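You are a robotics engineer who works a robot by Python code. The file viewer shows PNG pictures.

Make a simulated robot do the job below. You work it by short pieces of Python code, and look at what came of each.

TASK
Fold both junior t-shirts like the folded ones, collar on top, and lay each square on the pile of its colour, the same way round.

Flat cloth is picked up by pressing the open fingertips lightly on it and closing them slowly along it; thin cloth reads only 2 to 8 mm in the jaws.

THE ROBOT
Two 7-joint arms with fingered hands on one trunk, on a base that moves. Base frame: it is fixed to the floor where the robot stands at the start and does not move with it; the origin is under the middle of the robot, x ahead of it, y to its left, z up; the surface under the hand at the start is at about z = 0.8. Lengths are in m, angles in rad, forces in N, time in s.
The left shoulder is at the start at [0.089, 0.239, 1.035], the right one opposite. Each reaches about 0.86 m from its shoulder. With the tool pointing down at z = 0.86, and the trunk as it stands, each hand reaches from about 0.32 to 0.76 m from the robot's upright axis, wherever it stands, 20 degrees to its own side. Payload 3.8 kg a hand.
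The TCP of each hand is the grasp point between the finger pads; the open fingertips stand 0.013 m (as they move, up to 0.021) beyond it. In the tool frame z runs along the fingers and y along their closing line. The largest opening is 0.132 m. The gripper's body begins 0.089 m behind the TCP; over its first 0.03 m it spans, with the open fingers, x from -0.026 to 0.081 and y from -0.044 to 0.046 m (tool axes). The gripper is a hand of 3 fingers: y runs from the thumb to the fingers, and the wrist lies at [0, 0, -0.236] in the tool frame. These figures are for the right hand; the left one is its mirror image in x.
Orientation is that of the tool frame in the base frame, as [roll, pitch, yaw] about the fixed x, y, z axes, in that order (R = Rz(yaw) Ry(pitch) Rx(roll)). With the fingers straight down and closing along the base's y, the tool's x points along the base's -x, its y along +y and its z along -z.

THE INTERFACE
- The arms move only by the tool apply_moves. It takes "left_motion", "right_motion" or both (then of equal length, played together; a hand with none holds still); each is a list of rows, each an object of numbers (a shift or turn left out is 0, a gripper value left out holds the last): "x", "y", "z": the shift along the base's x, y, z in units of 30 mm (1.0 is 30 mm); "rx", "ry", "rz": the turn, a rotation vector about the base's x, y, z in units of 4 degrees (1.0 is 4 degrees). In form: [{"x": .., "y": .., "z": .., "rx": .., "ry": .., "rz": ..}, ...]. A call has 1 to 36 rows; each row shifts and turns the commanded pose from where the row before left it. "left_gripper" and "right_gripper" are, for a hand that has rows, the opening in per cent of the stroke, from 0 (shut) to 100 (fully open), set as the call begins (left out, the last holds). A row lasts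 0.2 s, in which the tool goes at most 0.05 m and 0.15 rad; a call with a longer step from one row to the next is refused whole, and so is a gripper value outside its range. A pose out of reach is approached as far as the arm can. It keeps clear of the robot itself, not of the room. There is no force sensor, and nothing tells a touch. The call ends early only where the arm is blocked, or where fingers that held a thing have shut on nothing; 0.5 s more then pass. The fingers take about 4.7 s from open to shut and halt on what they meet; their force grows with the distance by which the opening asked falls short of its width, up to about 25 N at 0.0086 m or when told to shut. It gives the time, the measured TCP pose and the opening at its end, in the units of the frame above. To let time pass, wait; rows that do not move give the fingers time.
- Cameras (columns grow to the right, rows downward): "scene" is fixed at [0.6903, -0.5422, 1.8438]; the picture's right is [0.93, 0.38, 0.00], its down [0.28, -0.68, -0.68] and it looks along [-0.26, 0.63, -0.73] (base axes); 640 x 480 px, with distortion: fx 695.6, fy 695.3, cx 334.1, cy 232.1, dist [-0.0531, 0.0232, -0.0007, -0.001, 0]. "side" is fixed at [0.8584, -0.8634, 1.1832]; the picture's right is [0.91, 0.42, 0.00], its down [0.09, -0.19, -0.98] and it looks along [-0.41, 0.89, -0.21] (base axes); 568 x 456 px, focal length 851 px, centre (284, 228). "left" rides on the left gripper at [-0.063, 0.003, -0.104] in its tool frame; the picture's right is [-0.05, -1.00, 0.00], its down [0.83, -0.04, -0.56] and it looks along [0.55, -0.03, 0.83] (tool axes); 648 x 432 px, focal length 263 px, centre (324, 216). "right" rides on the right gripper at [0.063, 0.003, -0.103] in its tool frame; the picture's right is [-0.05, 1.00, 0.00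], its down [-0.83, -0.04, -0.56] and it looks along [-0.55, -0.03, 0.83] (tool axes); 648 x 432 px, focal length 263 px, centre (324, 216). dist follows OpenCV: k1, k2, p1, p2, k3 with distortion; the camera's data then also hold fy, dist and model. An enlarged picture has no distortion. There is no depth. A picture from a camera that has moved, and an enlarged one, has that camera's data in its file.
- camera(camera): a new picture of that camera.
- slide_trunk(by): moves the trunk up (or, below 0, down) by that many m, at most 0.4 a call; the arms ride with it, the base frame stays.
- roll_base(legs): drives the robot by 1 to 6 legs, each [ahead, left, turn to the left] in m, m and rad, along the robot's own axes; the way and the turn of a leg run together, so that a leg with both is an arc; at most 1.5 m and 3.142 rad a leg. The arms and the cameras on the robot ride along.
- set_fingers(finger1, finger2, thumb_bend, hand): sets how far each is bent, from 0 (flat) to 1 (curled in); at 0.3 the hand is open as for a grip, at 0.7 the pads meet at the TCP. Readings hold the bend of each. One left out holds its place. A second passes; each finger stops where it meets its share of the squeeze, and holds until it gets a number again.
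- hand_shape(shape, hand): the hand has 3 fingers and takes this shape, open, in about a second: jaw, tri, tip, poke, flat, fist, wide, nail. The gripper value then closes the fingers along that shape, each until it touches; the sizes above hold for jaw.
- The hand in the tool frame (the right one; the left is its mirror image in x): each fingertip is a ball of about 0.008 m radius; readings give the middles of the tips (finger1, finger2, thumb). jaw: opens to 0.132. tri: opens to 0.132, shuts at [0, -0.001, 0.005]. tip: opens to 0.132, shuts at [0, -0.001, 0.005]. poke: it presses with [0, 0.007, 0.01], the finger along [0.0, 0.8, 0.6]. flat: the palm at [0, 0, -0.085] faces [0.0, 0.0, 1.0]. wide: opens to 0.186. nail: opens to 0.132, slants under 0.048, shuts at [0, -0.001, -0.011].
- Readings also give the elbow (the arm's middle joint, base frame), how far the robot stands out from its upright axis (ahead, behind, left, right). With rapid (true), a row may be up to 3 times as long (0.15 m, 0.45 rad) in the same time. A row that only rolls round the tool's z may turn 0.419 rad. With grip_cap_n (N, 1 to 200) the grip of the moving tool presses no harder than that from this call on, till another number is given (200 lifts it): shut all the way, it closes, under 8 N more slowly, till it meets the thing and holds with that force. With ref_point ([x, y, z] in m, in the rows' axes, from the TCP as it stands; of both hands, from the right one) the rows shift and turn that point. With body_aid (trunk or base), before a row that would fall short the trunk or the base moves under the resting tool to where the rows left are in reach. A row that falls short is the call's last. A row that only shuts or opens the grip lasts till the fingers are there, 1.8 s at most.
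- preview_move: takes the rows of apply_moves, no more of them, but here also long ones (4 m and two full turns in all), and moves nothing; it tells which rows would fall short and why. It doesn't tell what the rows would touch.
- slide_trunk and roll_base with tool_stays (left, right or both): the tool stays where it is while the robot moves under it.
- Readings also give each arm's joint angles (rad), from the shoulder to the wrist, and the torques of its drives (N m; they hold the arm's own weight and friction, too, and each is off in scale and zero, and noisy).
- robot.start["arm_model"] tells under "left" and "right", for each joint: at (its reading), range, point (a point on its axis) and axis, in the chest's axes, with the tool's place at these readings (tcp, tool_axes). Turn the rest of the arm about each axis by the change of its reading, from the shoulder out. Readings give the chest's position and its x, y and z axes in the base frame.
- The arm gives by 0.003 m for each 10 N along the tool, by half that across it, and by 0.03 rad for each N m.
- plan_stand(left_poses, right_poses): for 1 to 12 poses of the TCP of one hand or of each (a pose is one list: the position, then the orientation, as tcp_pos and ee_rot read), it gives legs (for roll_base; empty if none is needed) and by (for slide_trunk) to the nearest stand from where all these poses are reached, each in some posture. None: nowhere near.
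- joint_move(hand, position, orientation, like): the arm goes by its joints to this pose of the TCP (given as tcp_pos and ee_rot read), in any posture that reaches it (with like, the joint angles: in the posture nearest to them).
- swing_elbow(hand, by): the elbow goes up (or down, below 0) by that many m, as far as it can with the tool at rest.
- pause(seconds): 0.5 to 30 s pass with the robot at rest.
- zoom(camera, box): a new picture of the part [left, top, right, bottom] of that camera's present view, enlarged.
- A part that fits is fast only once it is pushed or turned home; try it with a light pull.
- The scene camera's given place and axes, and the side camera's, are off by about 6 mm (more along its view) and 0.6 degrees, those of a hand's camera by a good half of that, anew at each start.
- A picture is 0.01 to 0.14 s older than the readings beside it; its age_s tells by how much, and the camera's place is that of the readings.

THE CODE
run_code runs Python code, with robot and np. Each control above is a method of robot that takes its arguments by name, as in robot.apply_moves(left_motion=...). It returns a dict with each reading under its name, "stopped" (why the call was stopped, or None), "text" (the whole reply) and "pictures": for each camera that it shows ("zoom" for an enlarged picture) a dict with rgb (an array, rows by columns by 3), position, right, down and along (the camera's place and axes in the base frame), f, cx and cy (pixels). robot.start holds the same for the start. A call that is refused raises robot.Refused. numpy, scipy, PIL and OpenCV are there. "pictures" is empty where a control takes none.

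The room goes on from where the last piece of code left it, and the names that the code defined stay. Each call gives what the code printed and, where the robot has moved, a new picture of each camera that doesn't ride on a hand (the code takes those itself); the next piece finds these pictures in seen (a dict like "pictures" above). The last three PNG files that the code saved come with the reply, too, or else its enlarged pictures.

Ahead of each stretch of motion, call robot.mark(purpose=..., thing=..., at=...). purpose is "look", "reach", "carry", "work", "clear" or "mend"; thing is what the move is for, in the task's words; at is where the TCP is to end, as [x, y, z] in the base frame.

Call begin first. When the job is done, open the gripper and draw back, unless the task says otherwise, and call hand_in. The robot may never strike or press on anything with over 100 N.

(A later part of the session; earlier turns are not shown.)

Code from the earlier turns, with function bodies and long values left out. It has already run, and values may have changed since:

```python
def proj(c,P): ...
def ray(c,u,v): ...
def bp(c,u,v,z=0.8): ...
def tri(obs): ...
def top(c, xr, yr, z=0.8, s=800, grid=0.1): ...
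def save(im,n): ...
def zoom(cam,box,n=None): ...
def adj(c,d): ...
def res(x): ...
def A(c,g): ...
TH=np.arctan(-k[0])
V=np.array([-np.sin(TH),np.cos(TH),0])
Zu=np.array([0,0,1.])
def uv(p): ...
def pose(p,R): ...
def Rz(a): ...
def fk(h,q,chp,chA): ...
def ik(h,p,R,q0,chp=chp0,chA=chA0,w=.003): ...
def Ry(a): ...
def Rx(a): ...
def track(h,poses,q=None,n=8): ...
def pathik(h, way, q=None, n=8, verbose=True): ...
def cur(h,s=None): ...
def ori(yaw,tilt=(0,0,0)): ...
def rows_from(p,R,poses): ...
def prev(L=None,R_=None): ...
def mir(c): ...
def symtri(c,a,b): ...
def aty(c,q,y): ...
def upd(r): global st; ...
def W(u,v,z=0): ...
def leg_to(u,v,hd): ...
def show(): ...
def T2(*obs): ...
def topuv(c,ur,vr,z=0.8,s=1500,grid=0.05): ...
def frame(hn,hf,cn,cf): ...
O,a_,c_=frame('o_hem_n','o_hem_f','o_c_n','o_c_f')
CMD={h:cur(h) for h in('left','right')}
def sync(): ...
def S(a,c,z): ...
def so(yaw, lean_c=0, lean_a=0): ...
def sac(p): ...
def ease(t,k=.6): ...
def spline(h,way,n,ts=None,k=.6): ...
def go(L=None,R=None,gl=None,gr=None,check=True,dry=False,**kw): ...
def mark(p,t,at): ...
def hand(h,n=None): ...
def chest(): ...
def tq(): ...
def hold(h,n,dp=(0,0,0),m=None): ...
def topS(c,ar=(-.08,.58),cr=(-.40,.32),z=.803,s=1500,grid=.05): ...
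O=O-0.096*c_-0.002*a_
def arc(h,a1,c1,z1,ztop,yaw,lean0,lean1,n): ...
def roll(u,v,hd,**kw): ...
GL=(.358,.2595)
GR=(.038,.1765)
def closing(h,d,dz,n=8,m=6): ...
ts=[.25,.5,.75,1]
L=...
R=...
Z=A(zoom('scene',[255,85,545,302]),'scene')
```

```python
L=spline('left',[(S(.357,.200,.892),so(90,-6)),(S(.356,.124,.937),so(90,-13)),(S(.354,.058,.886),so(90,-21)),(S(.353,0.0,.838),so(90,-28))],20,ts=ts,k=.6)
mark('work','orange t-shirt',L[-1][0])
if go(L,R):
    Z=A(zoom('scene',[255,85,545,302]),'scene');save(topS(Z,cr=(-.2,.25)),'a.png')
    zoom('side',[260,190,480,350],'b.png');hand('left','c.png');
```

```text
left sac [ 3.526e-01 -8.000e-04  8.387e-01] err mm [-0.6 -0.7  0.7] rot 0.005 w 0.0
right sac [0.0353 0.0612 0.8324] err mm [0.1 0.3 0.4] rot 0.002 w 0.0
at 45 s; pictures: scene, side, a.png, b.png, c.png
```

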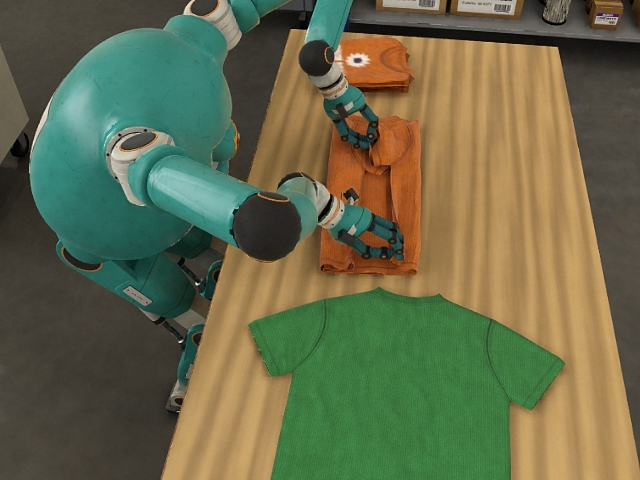

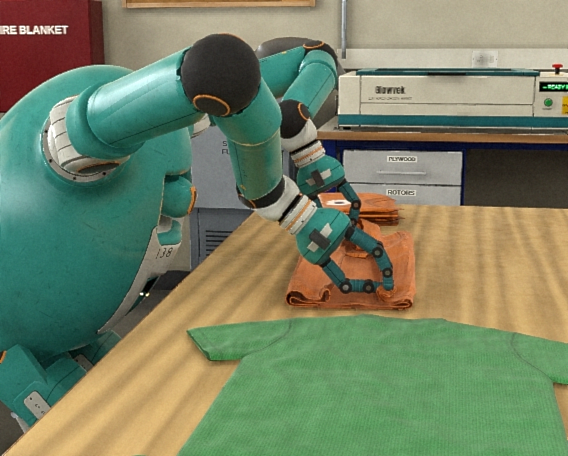

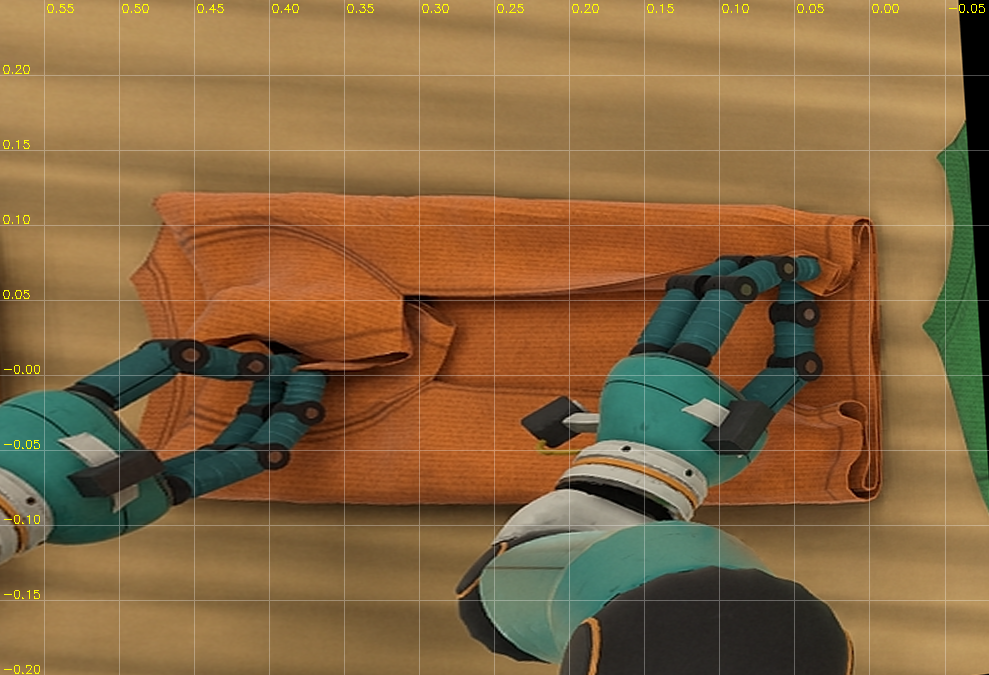

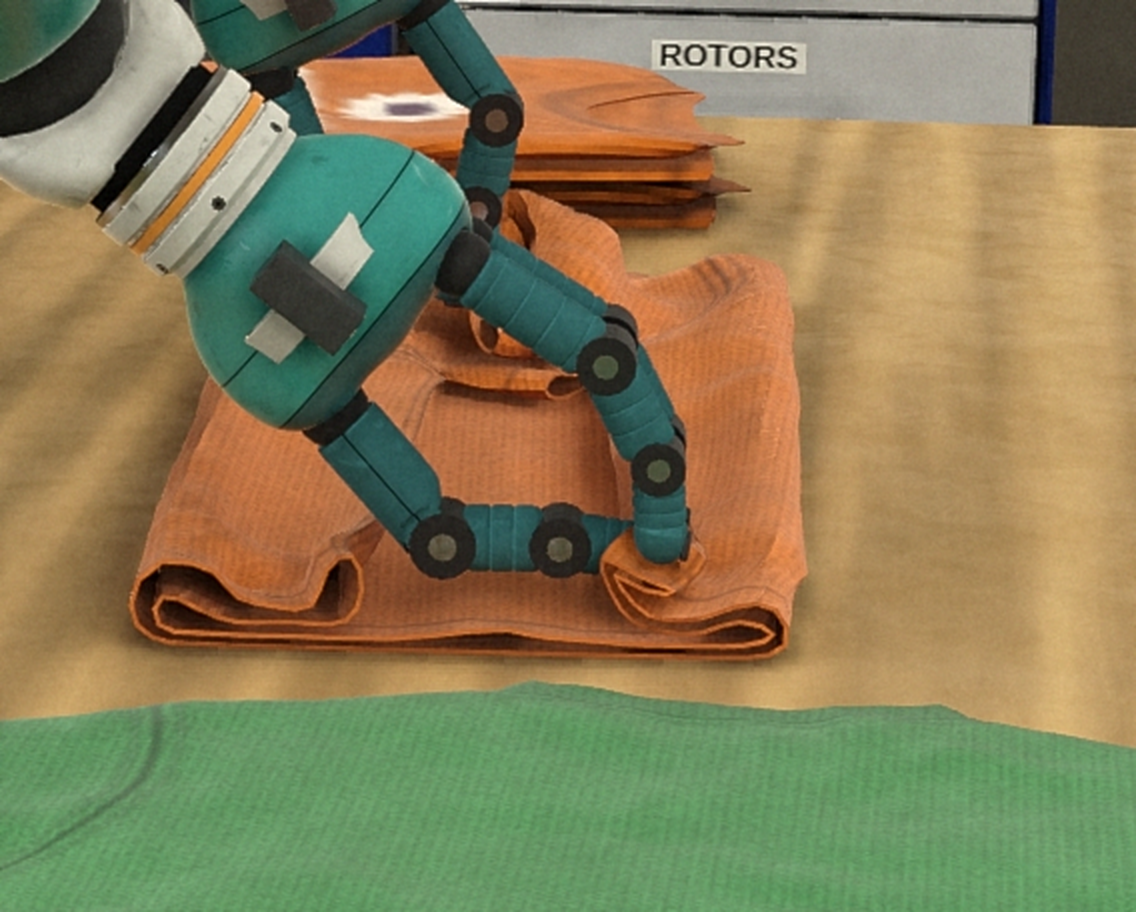

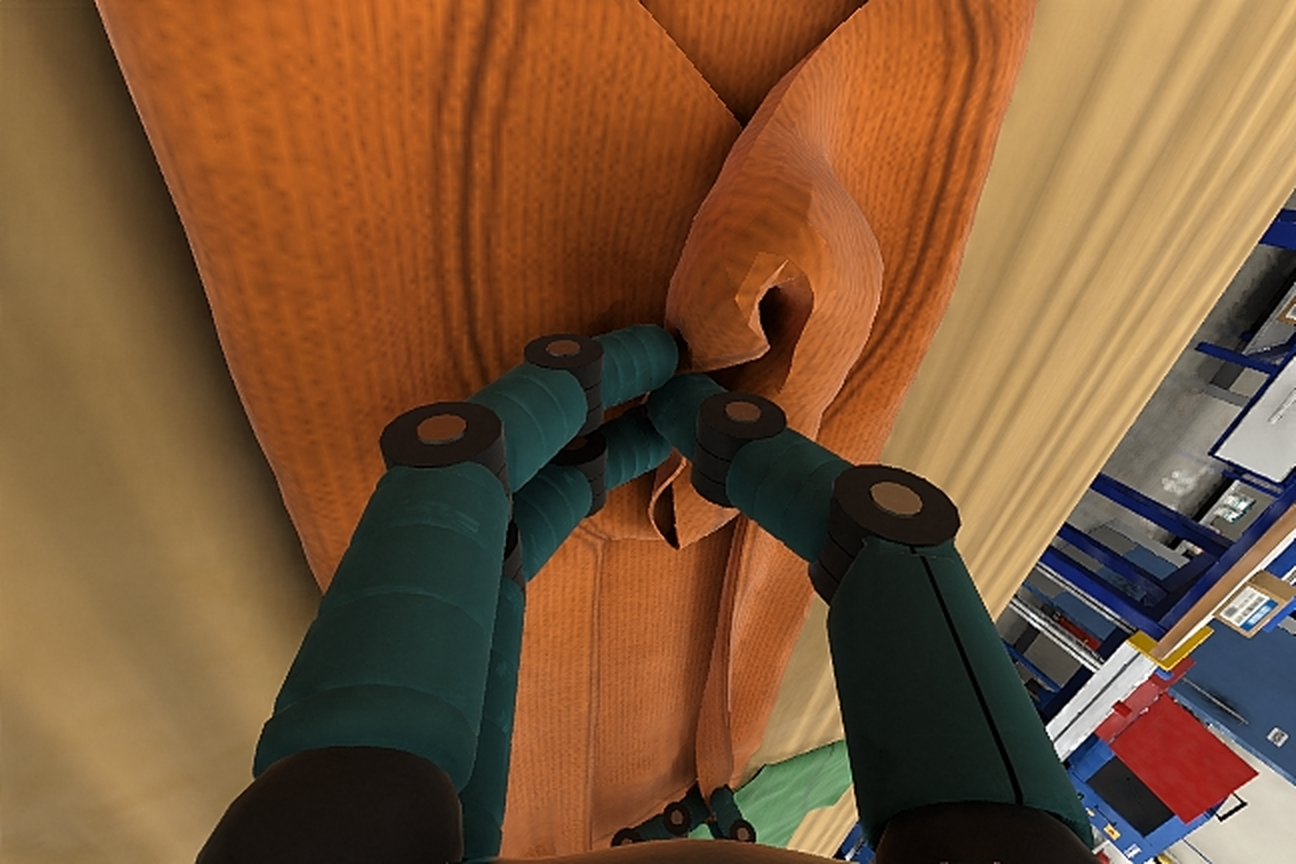

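```python
L=spline('left',[(S(.352,-.030,.838),so(90,-19))],6,k=.8)
mark('work','orange t-shirt',L[-1][0])
if go(L):
    Z=A(zoom('scene',[255,85,545,302]),'scene');save(topS(Z,cr=(-.2,.25)),'a.png')
    zoom('side',[260,190,480,350],'b.png');hand('left','c.png');
```

```text
left sac [ 0.3526 -0.0304  0.8382] err mm [-0.5  0.4  0.2] rot 0.006 w 0.0
right sac [0.0351 0.0614 0.8324] err mm [0.3 0.2 0.4] rot 0.002 w 0.0
at 47 s; pictures: scene, side, a.png, b.png, c.png
```

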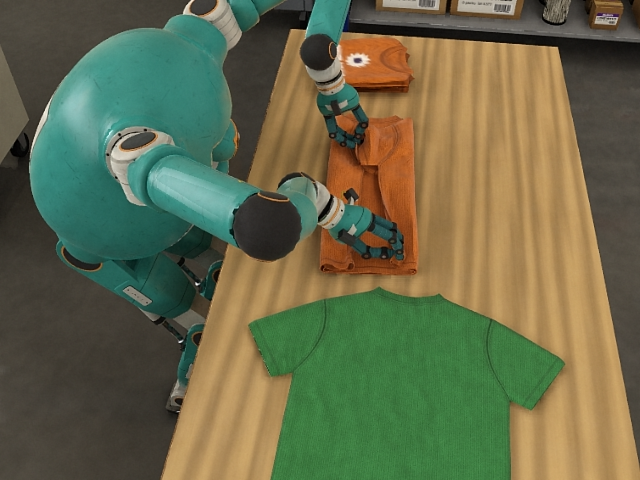

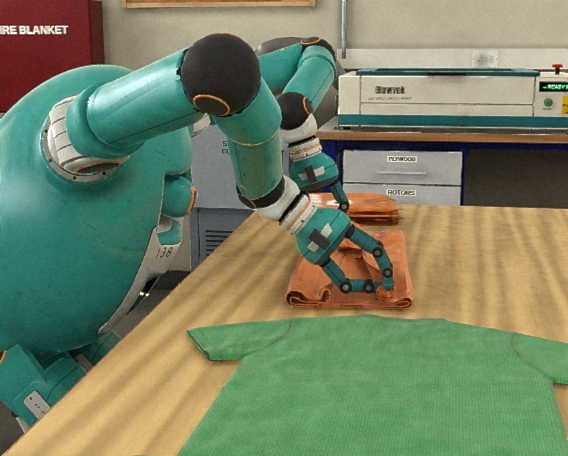

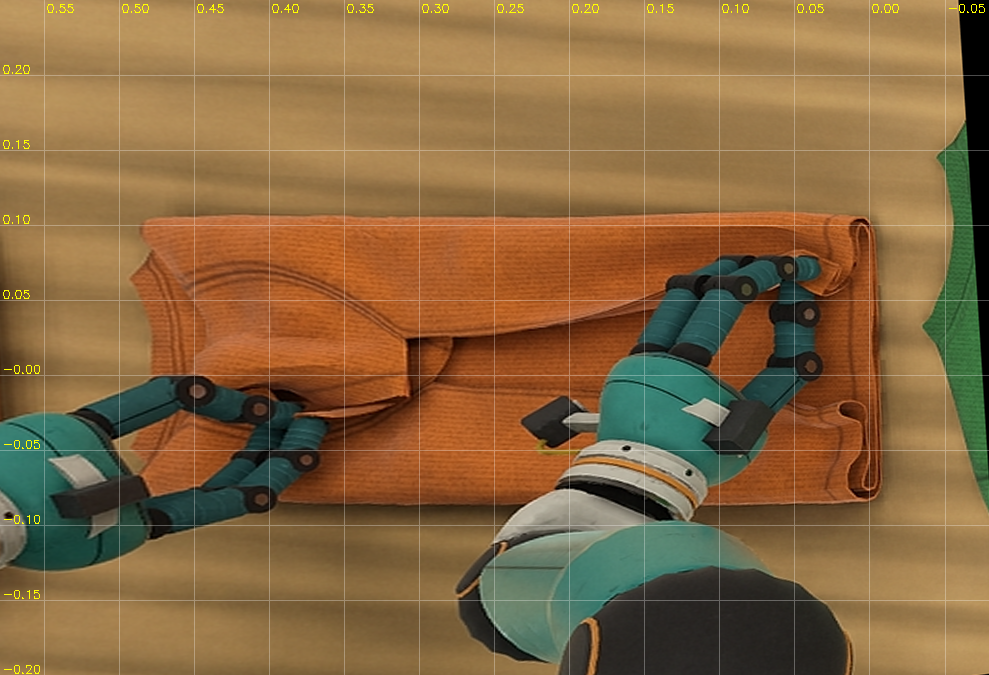

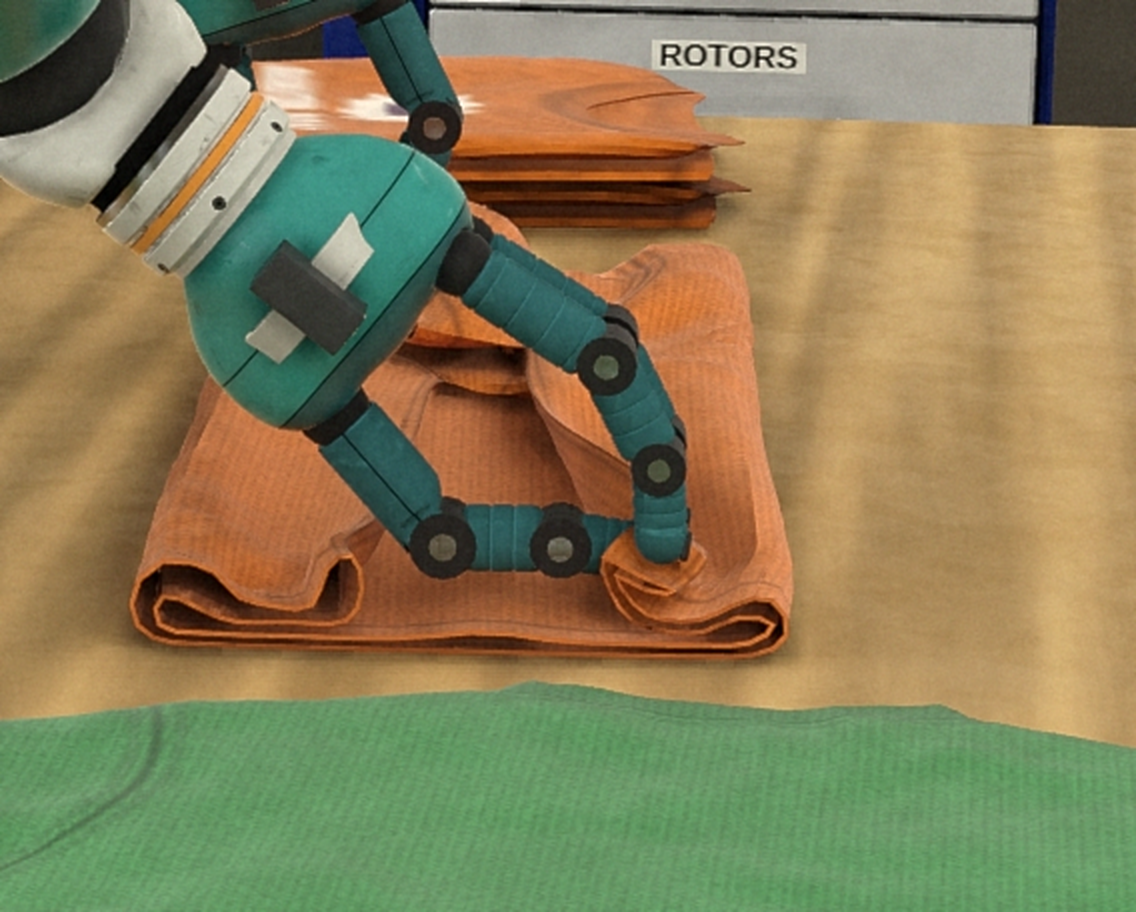

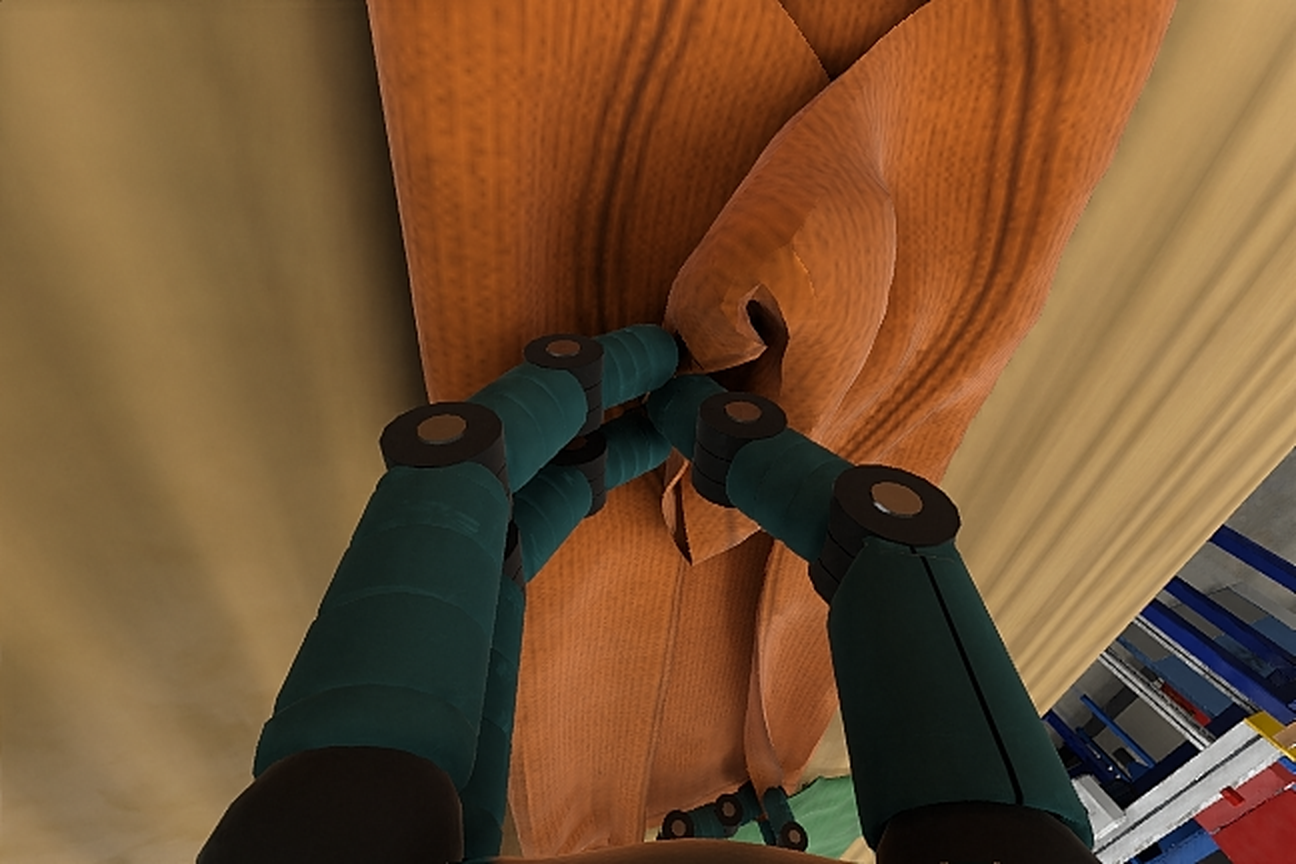

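```python
ts=[.35,.68,1]
L=spline('left',[(S(.354,-.036,.845),so(90,-14)),(S(.366,-.062,.847),so(90,-3)),(S(.372,-.095,.848),so(90,6))],12,ts=ts,k=.4)
R=spline('right',[(S(.034,.052,.841),so(-90,-36)),(S(.032,.028,.841),so(-90,-8)),(S(.032,-.004,.841),so(-90,10))],12,ts=ts,k=.4)
mark('clear','orange t-shirt',L[-1][0])
if go(L,R,26,26):
    Z=A(zoom('scene',[255,85,545,302]),'scene');save(topS(Z,cr=(-.2,.25)),'a.png')
    zoom('side',[260,190,480,350],'b.png');hand('left','c.png');show()
```

```text
left sac [ 0.3718 -0.095   0.8491] err mm [ 0.  -0.2  1.1] rot 0.004 w 0.0356
right sac [ 0.0327 -0.0042  0.8417] err mm [-0.4  0.6  0.7] rot 0.003 w 0.0351
t 49.4 base uv [0.0296 0.3549] hd 0.3 chest [-0.0242, 0.3646, 1.0443]
left uv [0.3724 0.516  0.8491] w 0.0356 q [2.272, 1.325, -1.616, 2.374, -1.276, 1.325, 1.517] tips [[-0.0121, 0.0257, 0.0049], [0.0123, 0.0253, 0.0048], [-0.0009, -0.0268, 0.0043]]
right uv [0.4815 0.1822 0.8417] w 0.0351 q [2.489, 1.175, -2.021, 1.906, -1.066, 1.241, -2.196] tips [[0.012, 0.0249, 0.0053], [-0.0115, 0.0259, 0.0042], [-0.0002, -0.0259, 0.0044]]
at 49 s; pictures: scene, side, a.png, b.png, c.png
```

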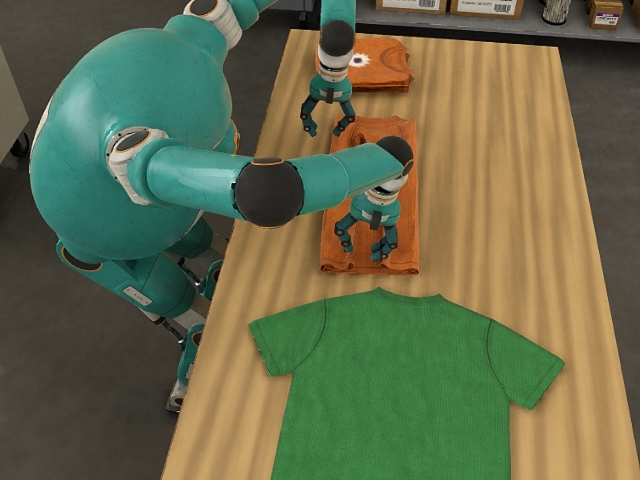

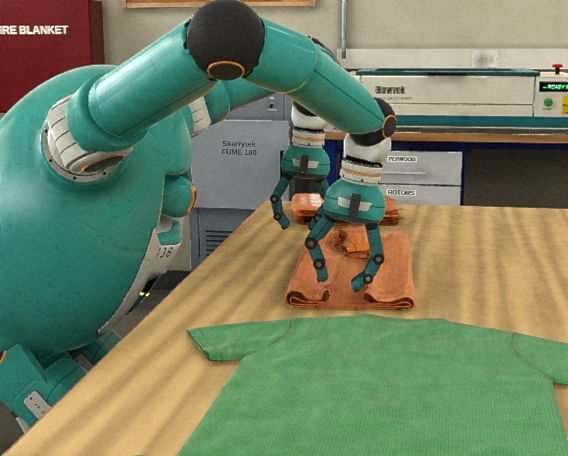

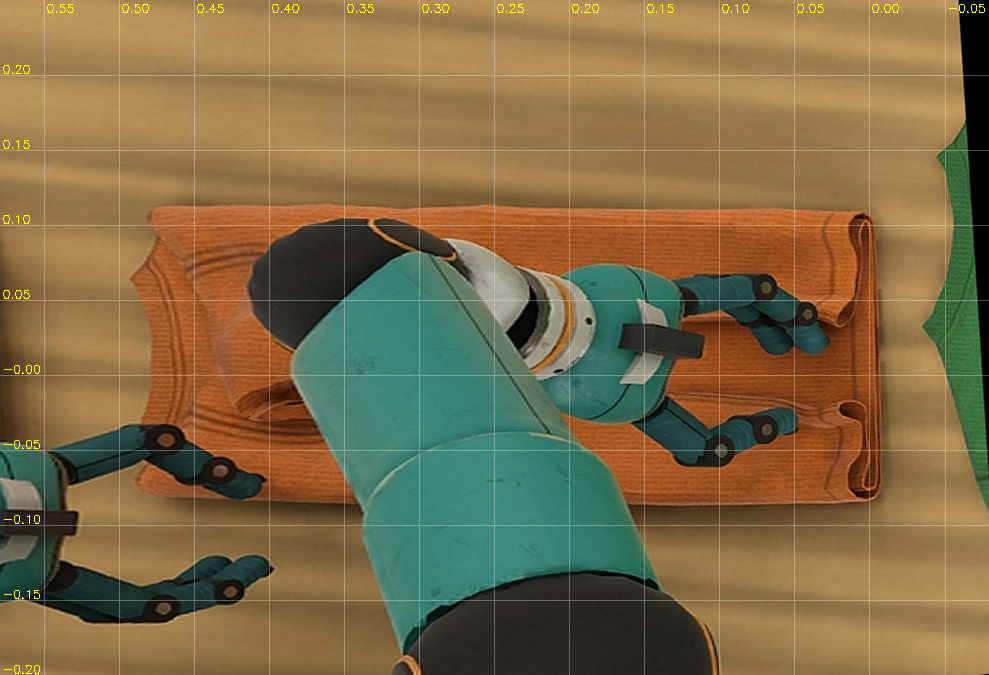

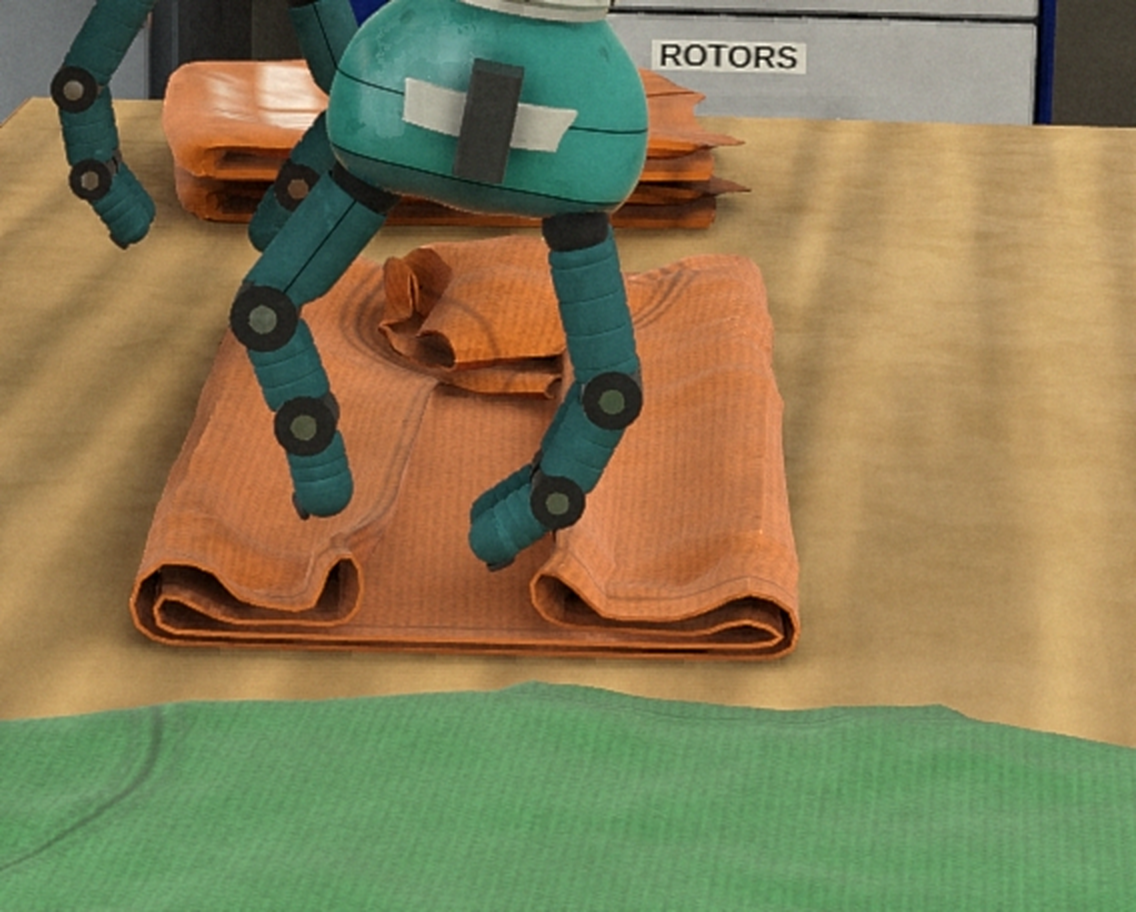

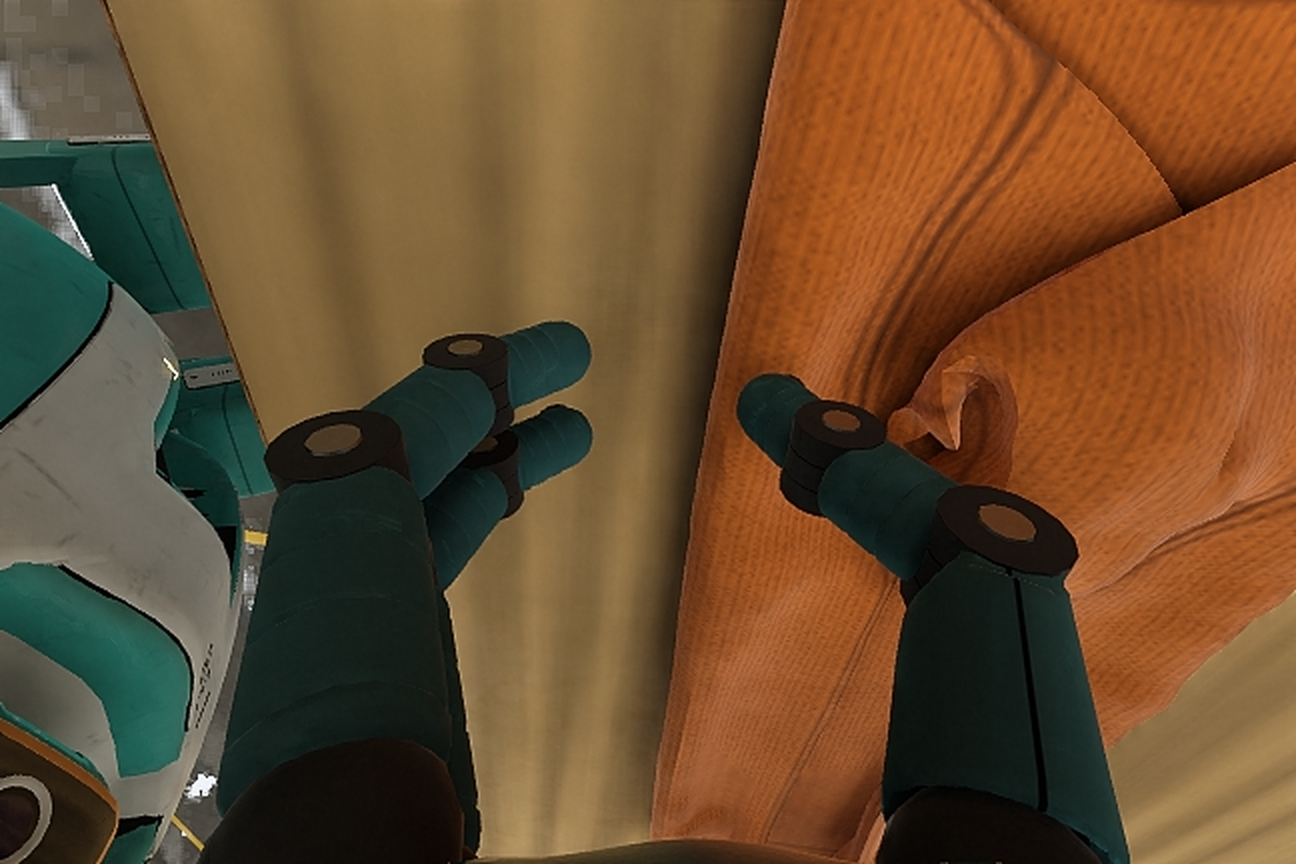

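```python
O=O+0.013*c_-0.002*a_
def so2(yaw,la=0,lc=0): return so(yaw,lc,la)
HL=(.018,.074);HR=(.020,-.076)
L=spline('left',[(S(.30,-.06,.90),so(70)),(S(.12,.07,.90),so(20,3)),(S(*HL,.86),so(0,3))],18)
R=spline('right',[(S(.02,-.05,.875),so(-125,-2)),(S(*HR,.86),so(-180,-4))],18)
L+=[(S(*HL,.813),so(0,3)),(S(.2,HL[1],1.0),so(0,3,15))]
R+=[(S(*HR,.815),so(-180,-4)),(S(.2,HR[1],1.0),so(-180,-4,15))]
go(L,R,dry=True)
```

```text
PREVIEW left hand would fall short: row 18, 19 (row 18: the arm is stretched; short by 0.008 m and 0.017 rad; another posture of the arm reaches the last pose; with body_aid the robot looks for a place from which the rows are in reach)
left fingertips at the last pose, as now bent (base frame): [[0.453, 0.515, 0.988], [0.43, 0.507, 0.99], [0.458, 0.463, 1.004]]
right fingertips at the last pose, as now bent (base frame): [[0.327, 0.421, 1.002], [0.305, 0.413, 1.001], [0.3, 0.465, 0.989]]
at 49 s; pictures: scene, side
```

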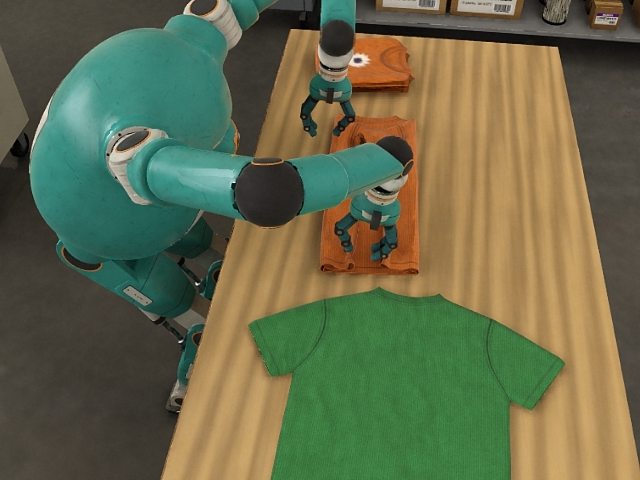

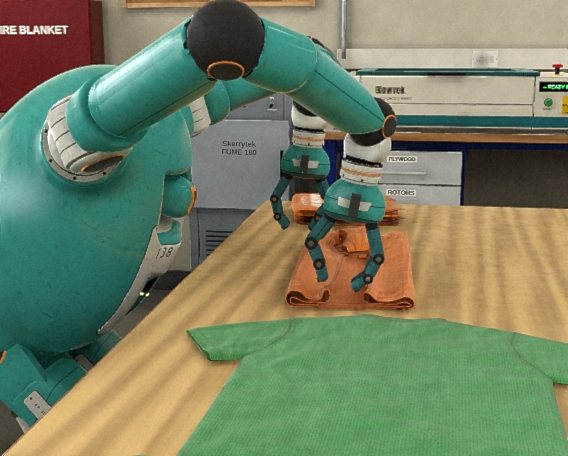

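```python
def shift(T,d): return [(p+d,R) for p,R in T]
d1=0.055*V
L=spline('left',[(S(.31,-.06,.90),so(70)),(S(.17,.06,.90),so(20,2)),(S(*HL,.865)+d1,so(0,2))],18)
R=spline('right',[(S(.05,-.045,.872),so(-125,-2)),(S(*HR,.865)+d1,so(-180,-4))],18)
d2=d1-0.16*V
L2_=shift([(S(*HL,.813),so(0,2)),(S(.17,HL[1],.985),so(0,2,12))],d1)+shift([(S(.40,HL[1],.91),so(0,2,25)),(S(.45,HL[1],.85),so(0,2,40)),(S(.49,HL[1],.87),so(0,2,25)),(S(.26,HL[1],.82),so(0,2,-20))],d2)
R2_=shift([(S(*HR,.815),so(-180,-4)),(S(.17,HR[1],.985),so(-180,-4,12))],d1)+shift([(S(.40,HR[1],.91),so(-180,-4,25)),(S(.45,HR[1],.85),so(-180,-4,40)),(S(.49,HR[1],.87),so(-180,-4,25)),(S(.26,HR[1],.82),so(-180,-4,-20))],d2)
go(L+L2_,R+R2_,dry=True)
```

```text
PREVIEW every row is in reach
left fingertips at the last pose, as now bent (base frame): [[0.462, 0.473, 0.824], [0.439, 0.465, 0.825], [0.466, 0.422, 0.808]]
right fingertips at the last pose, as now bent (base frame): [[0.335, 0.38, 0.808], [0.313, 0.372, 0.806], [0.308, 0.422, 0.825]]
at 49 s; pictures: scene, side
```

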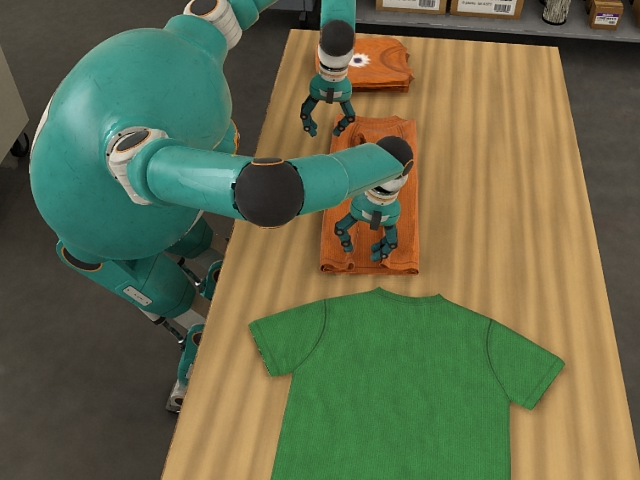

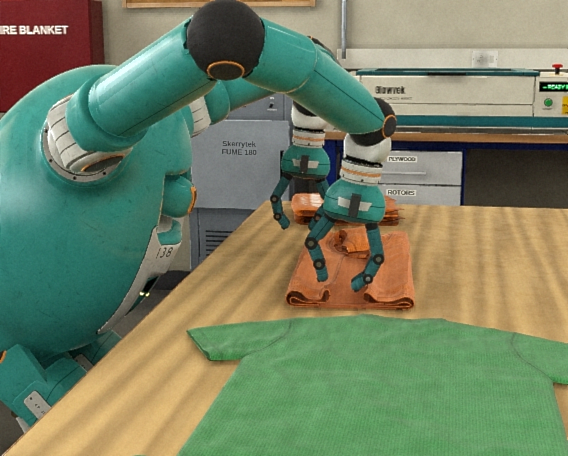

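```python
L=spline('left',[(S(.355,-.10,.88),so(85,5)),(S(.29,-.05,.905),so(65,2)),(S(.17,.06,.90),so(20,2)),(S(*HL,.865)+d1,so(0,2))],18)
R=spline('right',[(S(.04,-.025,.868),so(-100,6)),(S(.06,-.055,.875),so(-140,-2)),(S(*HR,.865)+d1,so(-180,-4))],18)
mark('reach','orange t-shirt',S(*HL,.815))
if go(L,R,32,32):
    roll(0.03,0.30,TH)
    for h in CMD: print(h,sac(CMD[h][0]))
    L4=hand('left','b.png');R4=hand('right','c.png');zoom('side',[260,160,480,350],'a.png')
```

```text
left sac [0.0728 0.0761 0.8653] err mm [-0.8 -0.4  0.3] rot 0.005 w 0.0421
right sac [ 0.0755 -0.0732  0.8655] err mm [-0.4  0.5  0.5] rot 0.006 w 0.0426
t 55.1 base uv [0.0267 0.3063] hd -0.5 chest [-0.0093, 0.3121, 1.0438]
left uv [0.572  0.1672 0.8654] w 0.0421 q [2.281, 0.222, -1.442, 0.841, -1.333, 1.576, -0.417] tips [[-0.0119, 0.0286, 0.0048], [0.0123, 0.0293, 0.0053], [0.0, -0.03, 0.0039]]
right uv [0.4224 0.1624 0.8656] w 0.0426 q [2.658, 1.22, -2.009, 2.313, -1.318, 1.1, -0.164] tips [[0.0123, 0.0293, 0.005], [-0.0125, 0.0298, 0.0046], [-0.0002, -0.0299, 0.0039]]
left [0.0148 0.0723 0.8654]
right [ 0.018  -0.0772  0.8656]
at 55 s; pictures: scene, side, b.png, c.png, a.png
```

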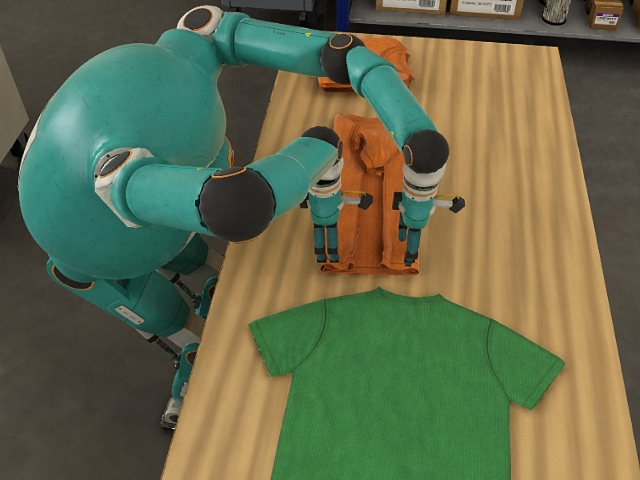

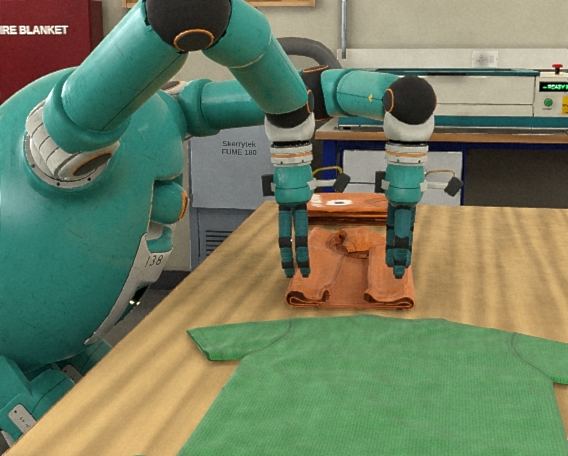

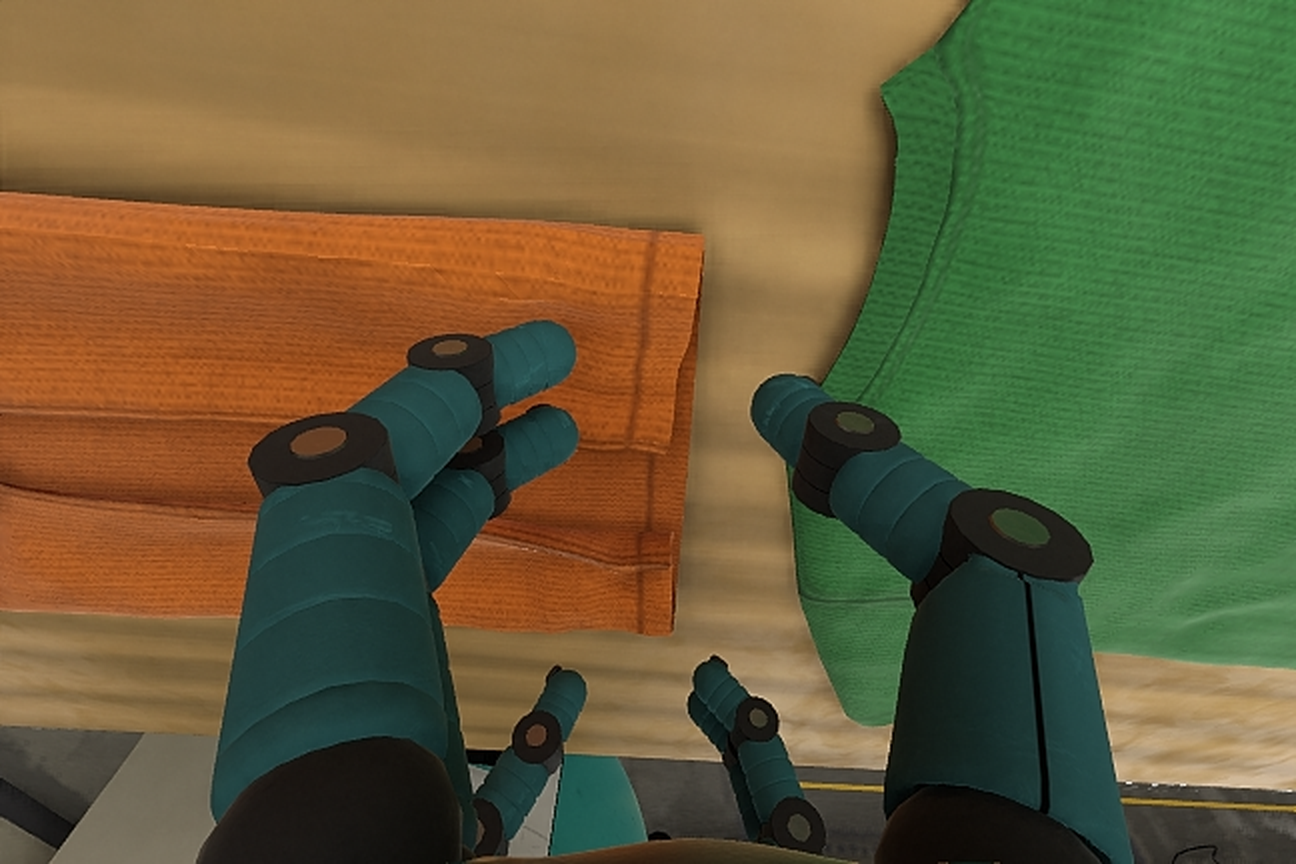

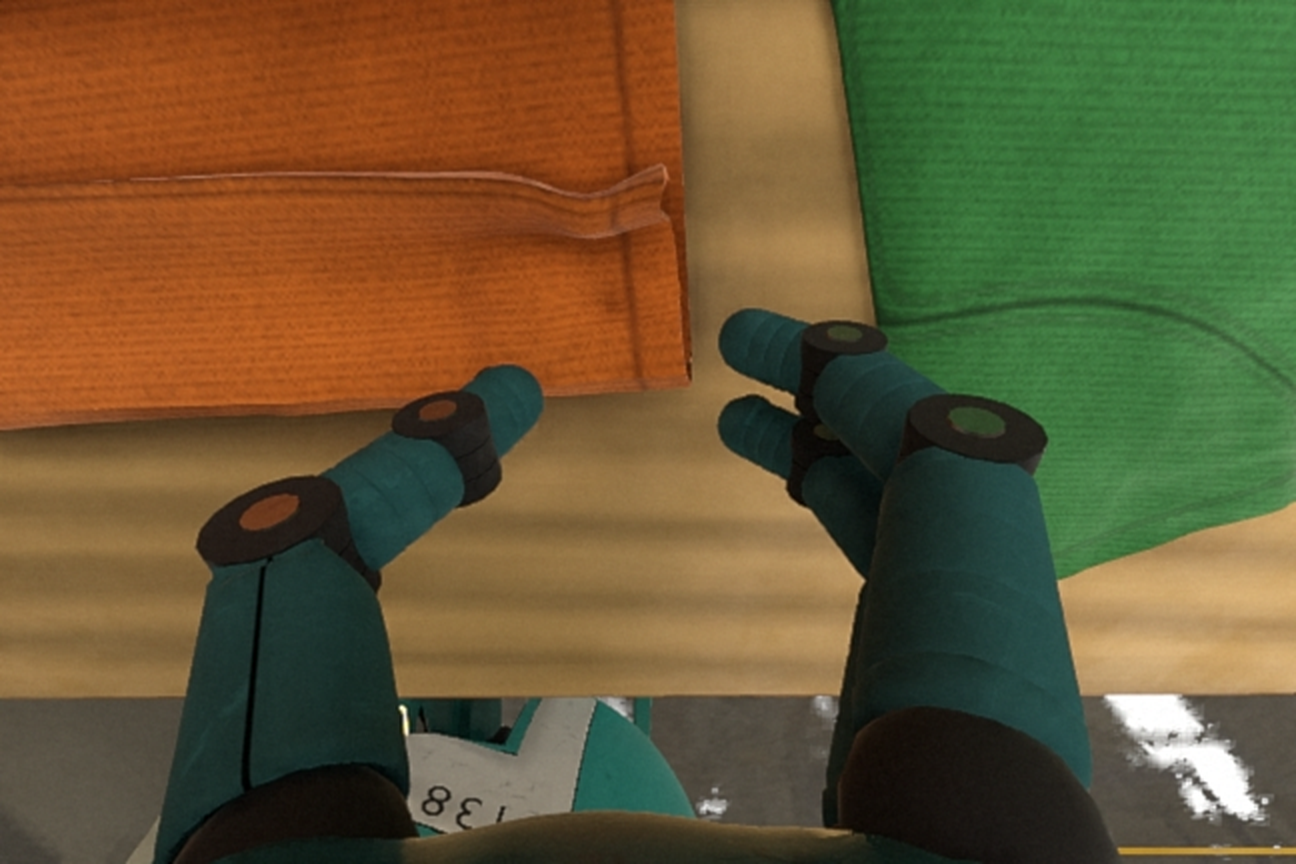

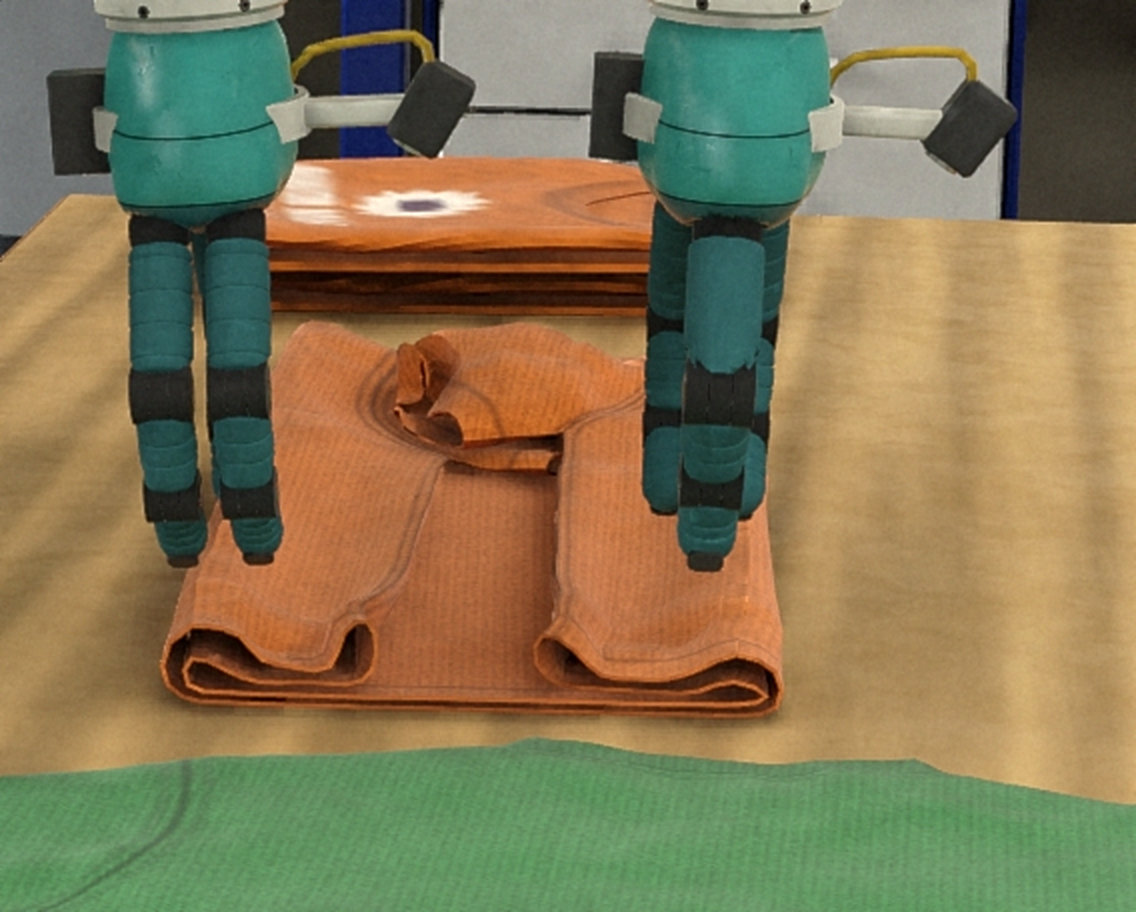

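```python
for n,c,q,z in [('L far corner',L4,(704,236),.81),('L hem base',L4,(692,430),.802),('L near corner',L4,(673,633),.815),('R near corner',R4,(691,385),.81),('R hem base',R4,(683,150),.802),('R far',R4,(677,2),.802)]:
    print(n,sac(bp(c,q[0]/2,q[1]/2,z)))
```

```text
L far corner [-0.      0.0976  0.81  ]
L hem base [-0.004   0.0232  0.802 ]
L near corner [-0.0043 -0.089   0.815 ]
R near corner [ 0.0054 -0.0953  0.81  ]
R hem base [ 0.0057 -0.0255  0.802 ]
R far [0.0062 0.0078 0.802 ]
at 55 s; pictures: none, as the robot has not moved
```

```python
HL=(.014,.070);HR=(.0225,-.070)
mark('reach','orange t-shirt',S(*HL,.812))
if go(spline('left',[(S(*HL,.84),so(0,2)),(S(*HL,.8118),so(0,2))],6,k=1),spline('right',[(S(*HR,.84),so(-180,-3)),(S(*HR,.8148),so(-180,-3))],6,k=1)):
    tq();hand('left','b.png');hand('right','c.png');zoom('side',[270,230,430,330],'a.png')
```

```text
left sac [0.0139 0.0697 0.8151] err mm [-0.2 -0.2  3.3] rot 0.008 w 0.0426
right sac [ 0.0237 -0.0703  0.8172] err mm [-0.7  1.1  2.4] rot 0.01 w 0.0426
  tq [15.33, 4.3, 3.11, -0.76, 0.25, -0.31, -0.25] [9.65, 0.71, 3.01, -1.24, 0.06, 0.05, -0.02]
  tips [[-0.0119, 0.0286, 0.0048], [0.0123, 0.0293, 0.0053], [0.0, -0.03, 0.0039]] [[0.0123, 0.0293, 0.005], [-0.0125, 0.0298, 0.0046], [-0.0004, -0.0291, 0.0032]]
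at 57 s; pictures: scene, side, b.png, c.png, a.png
```

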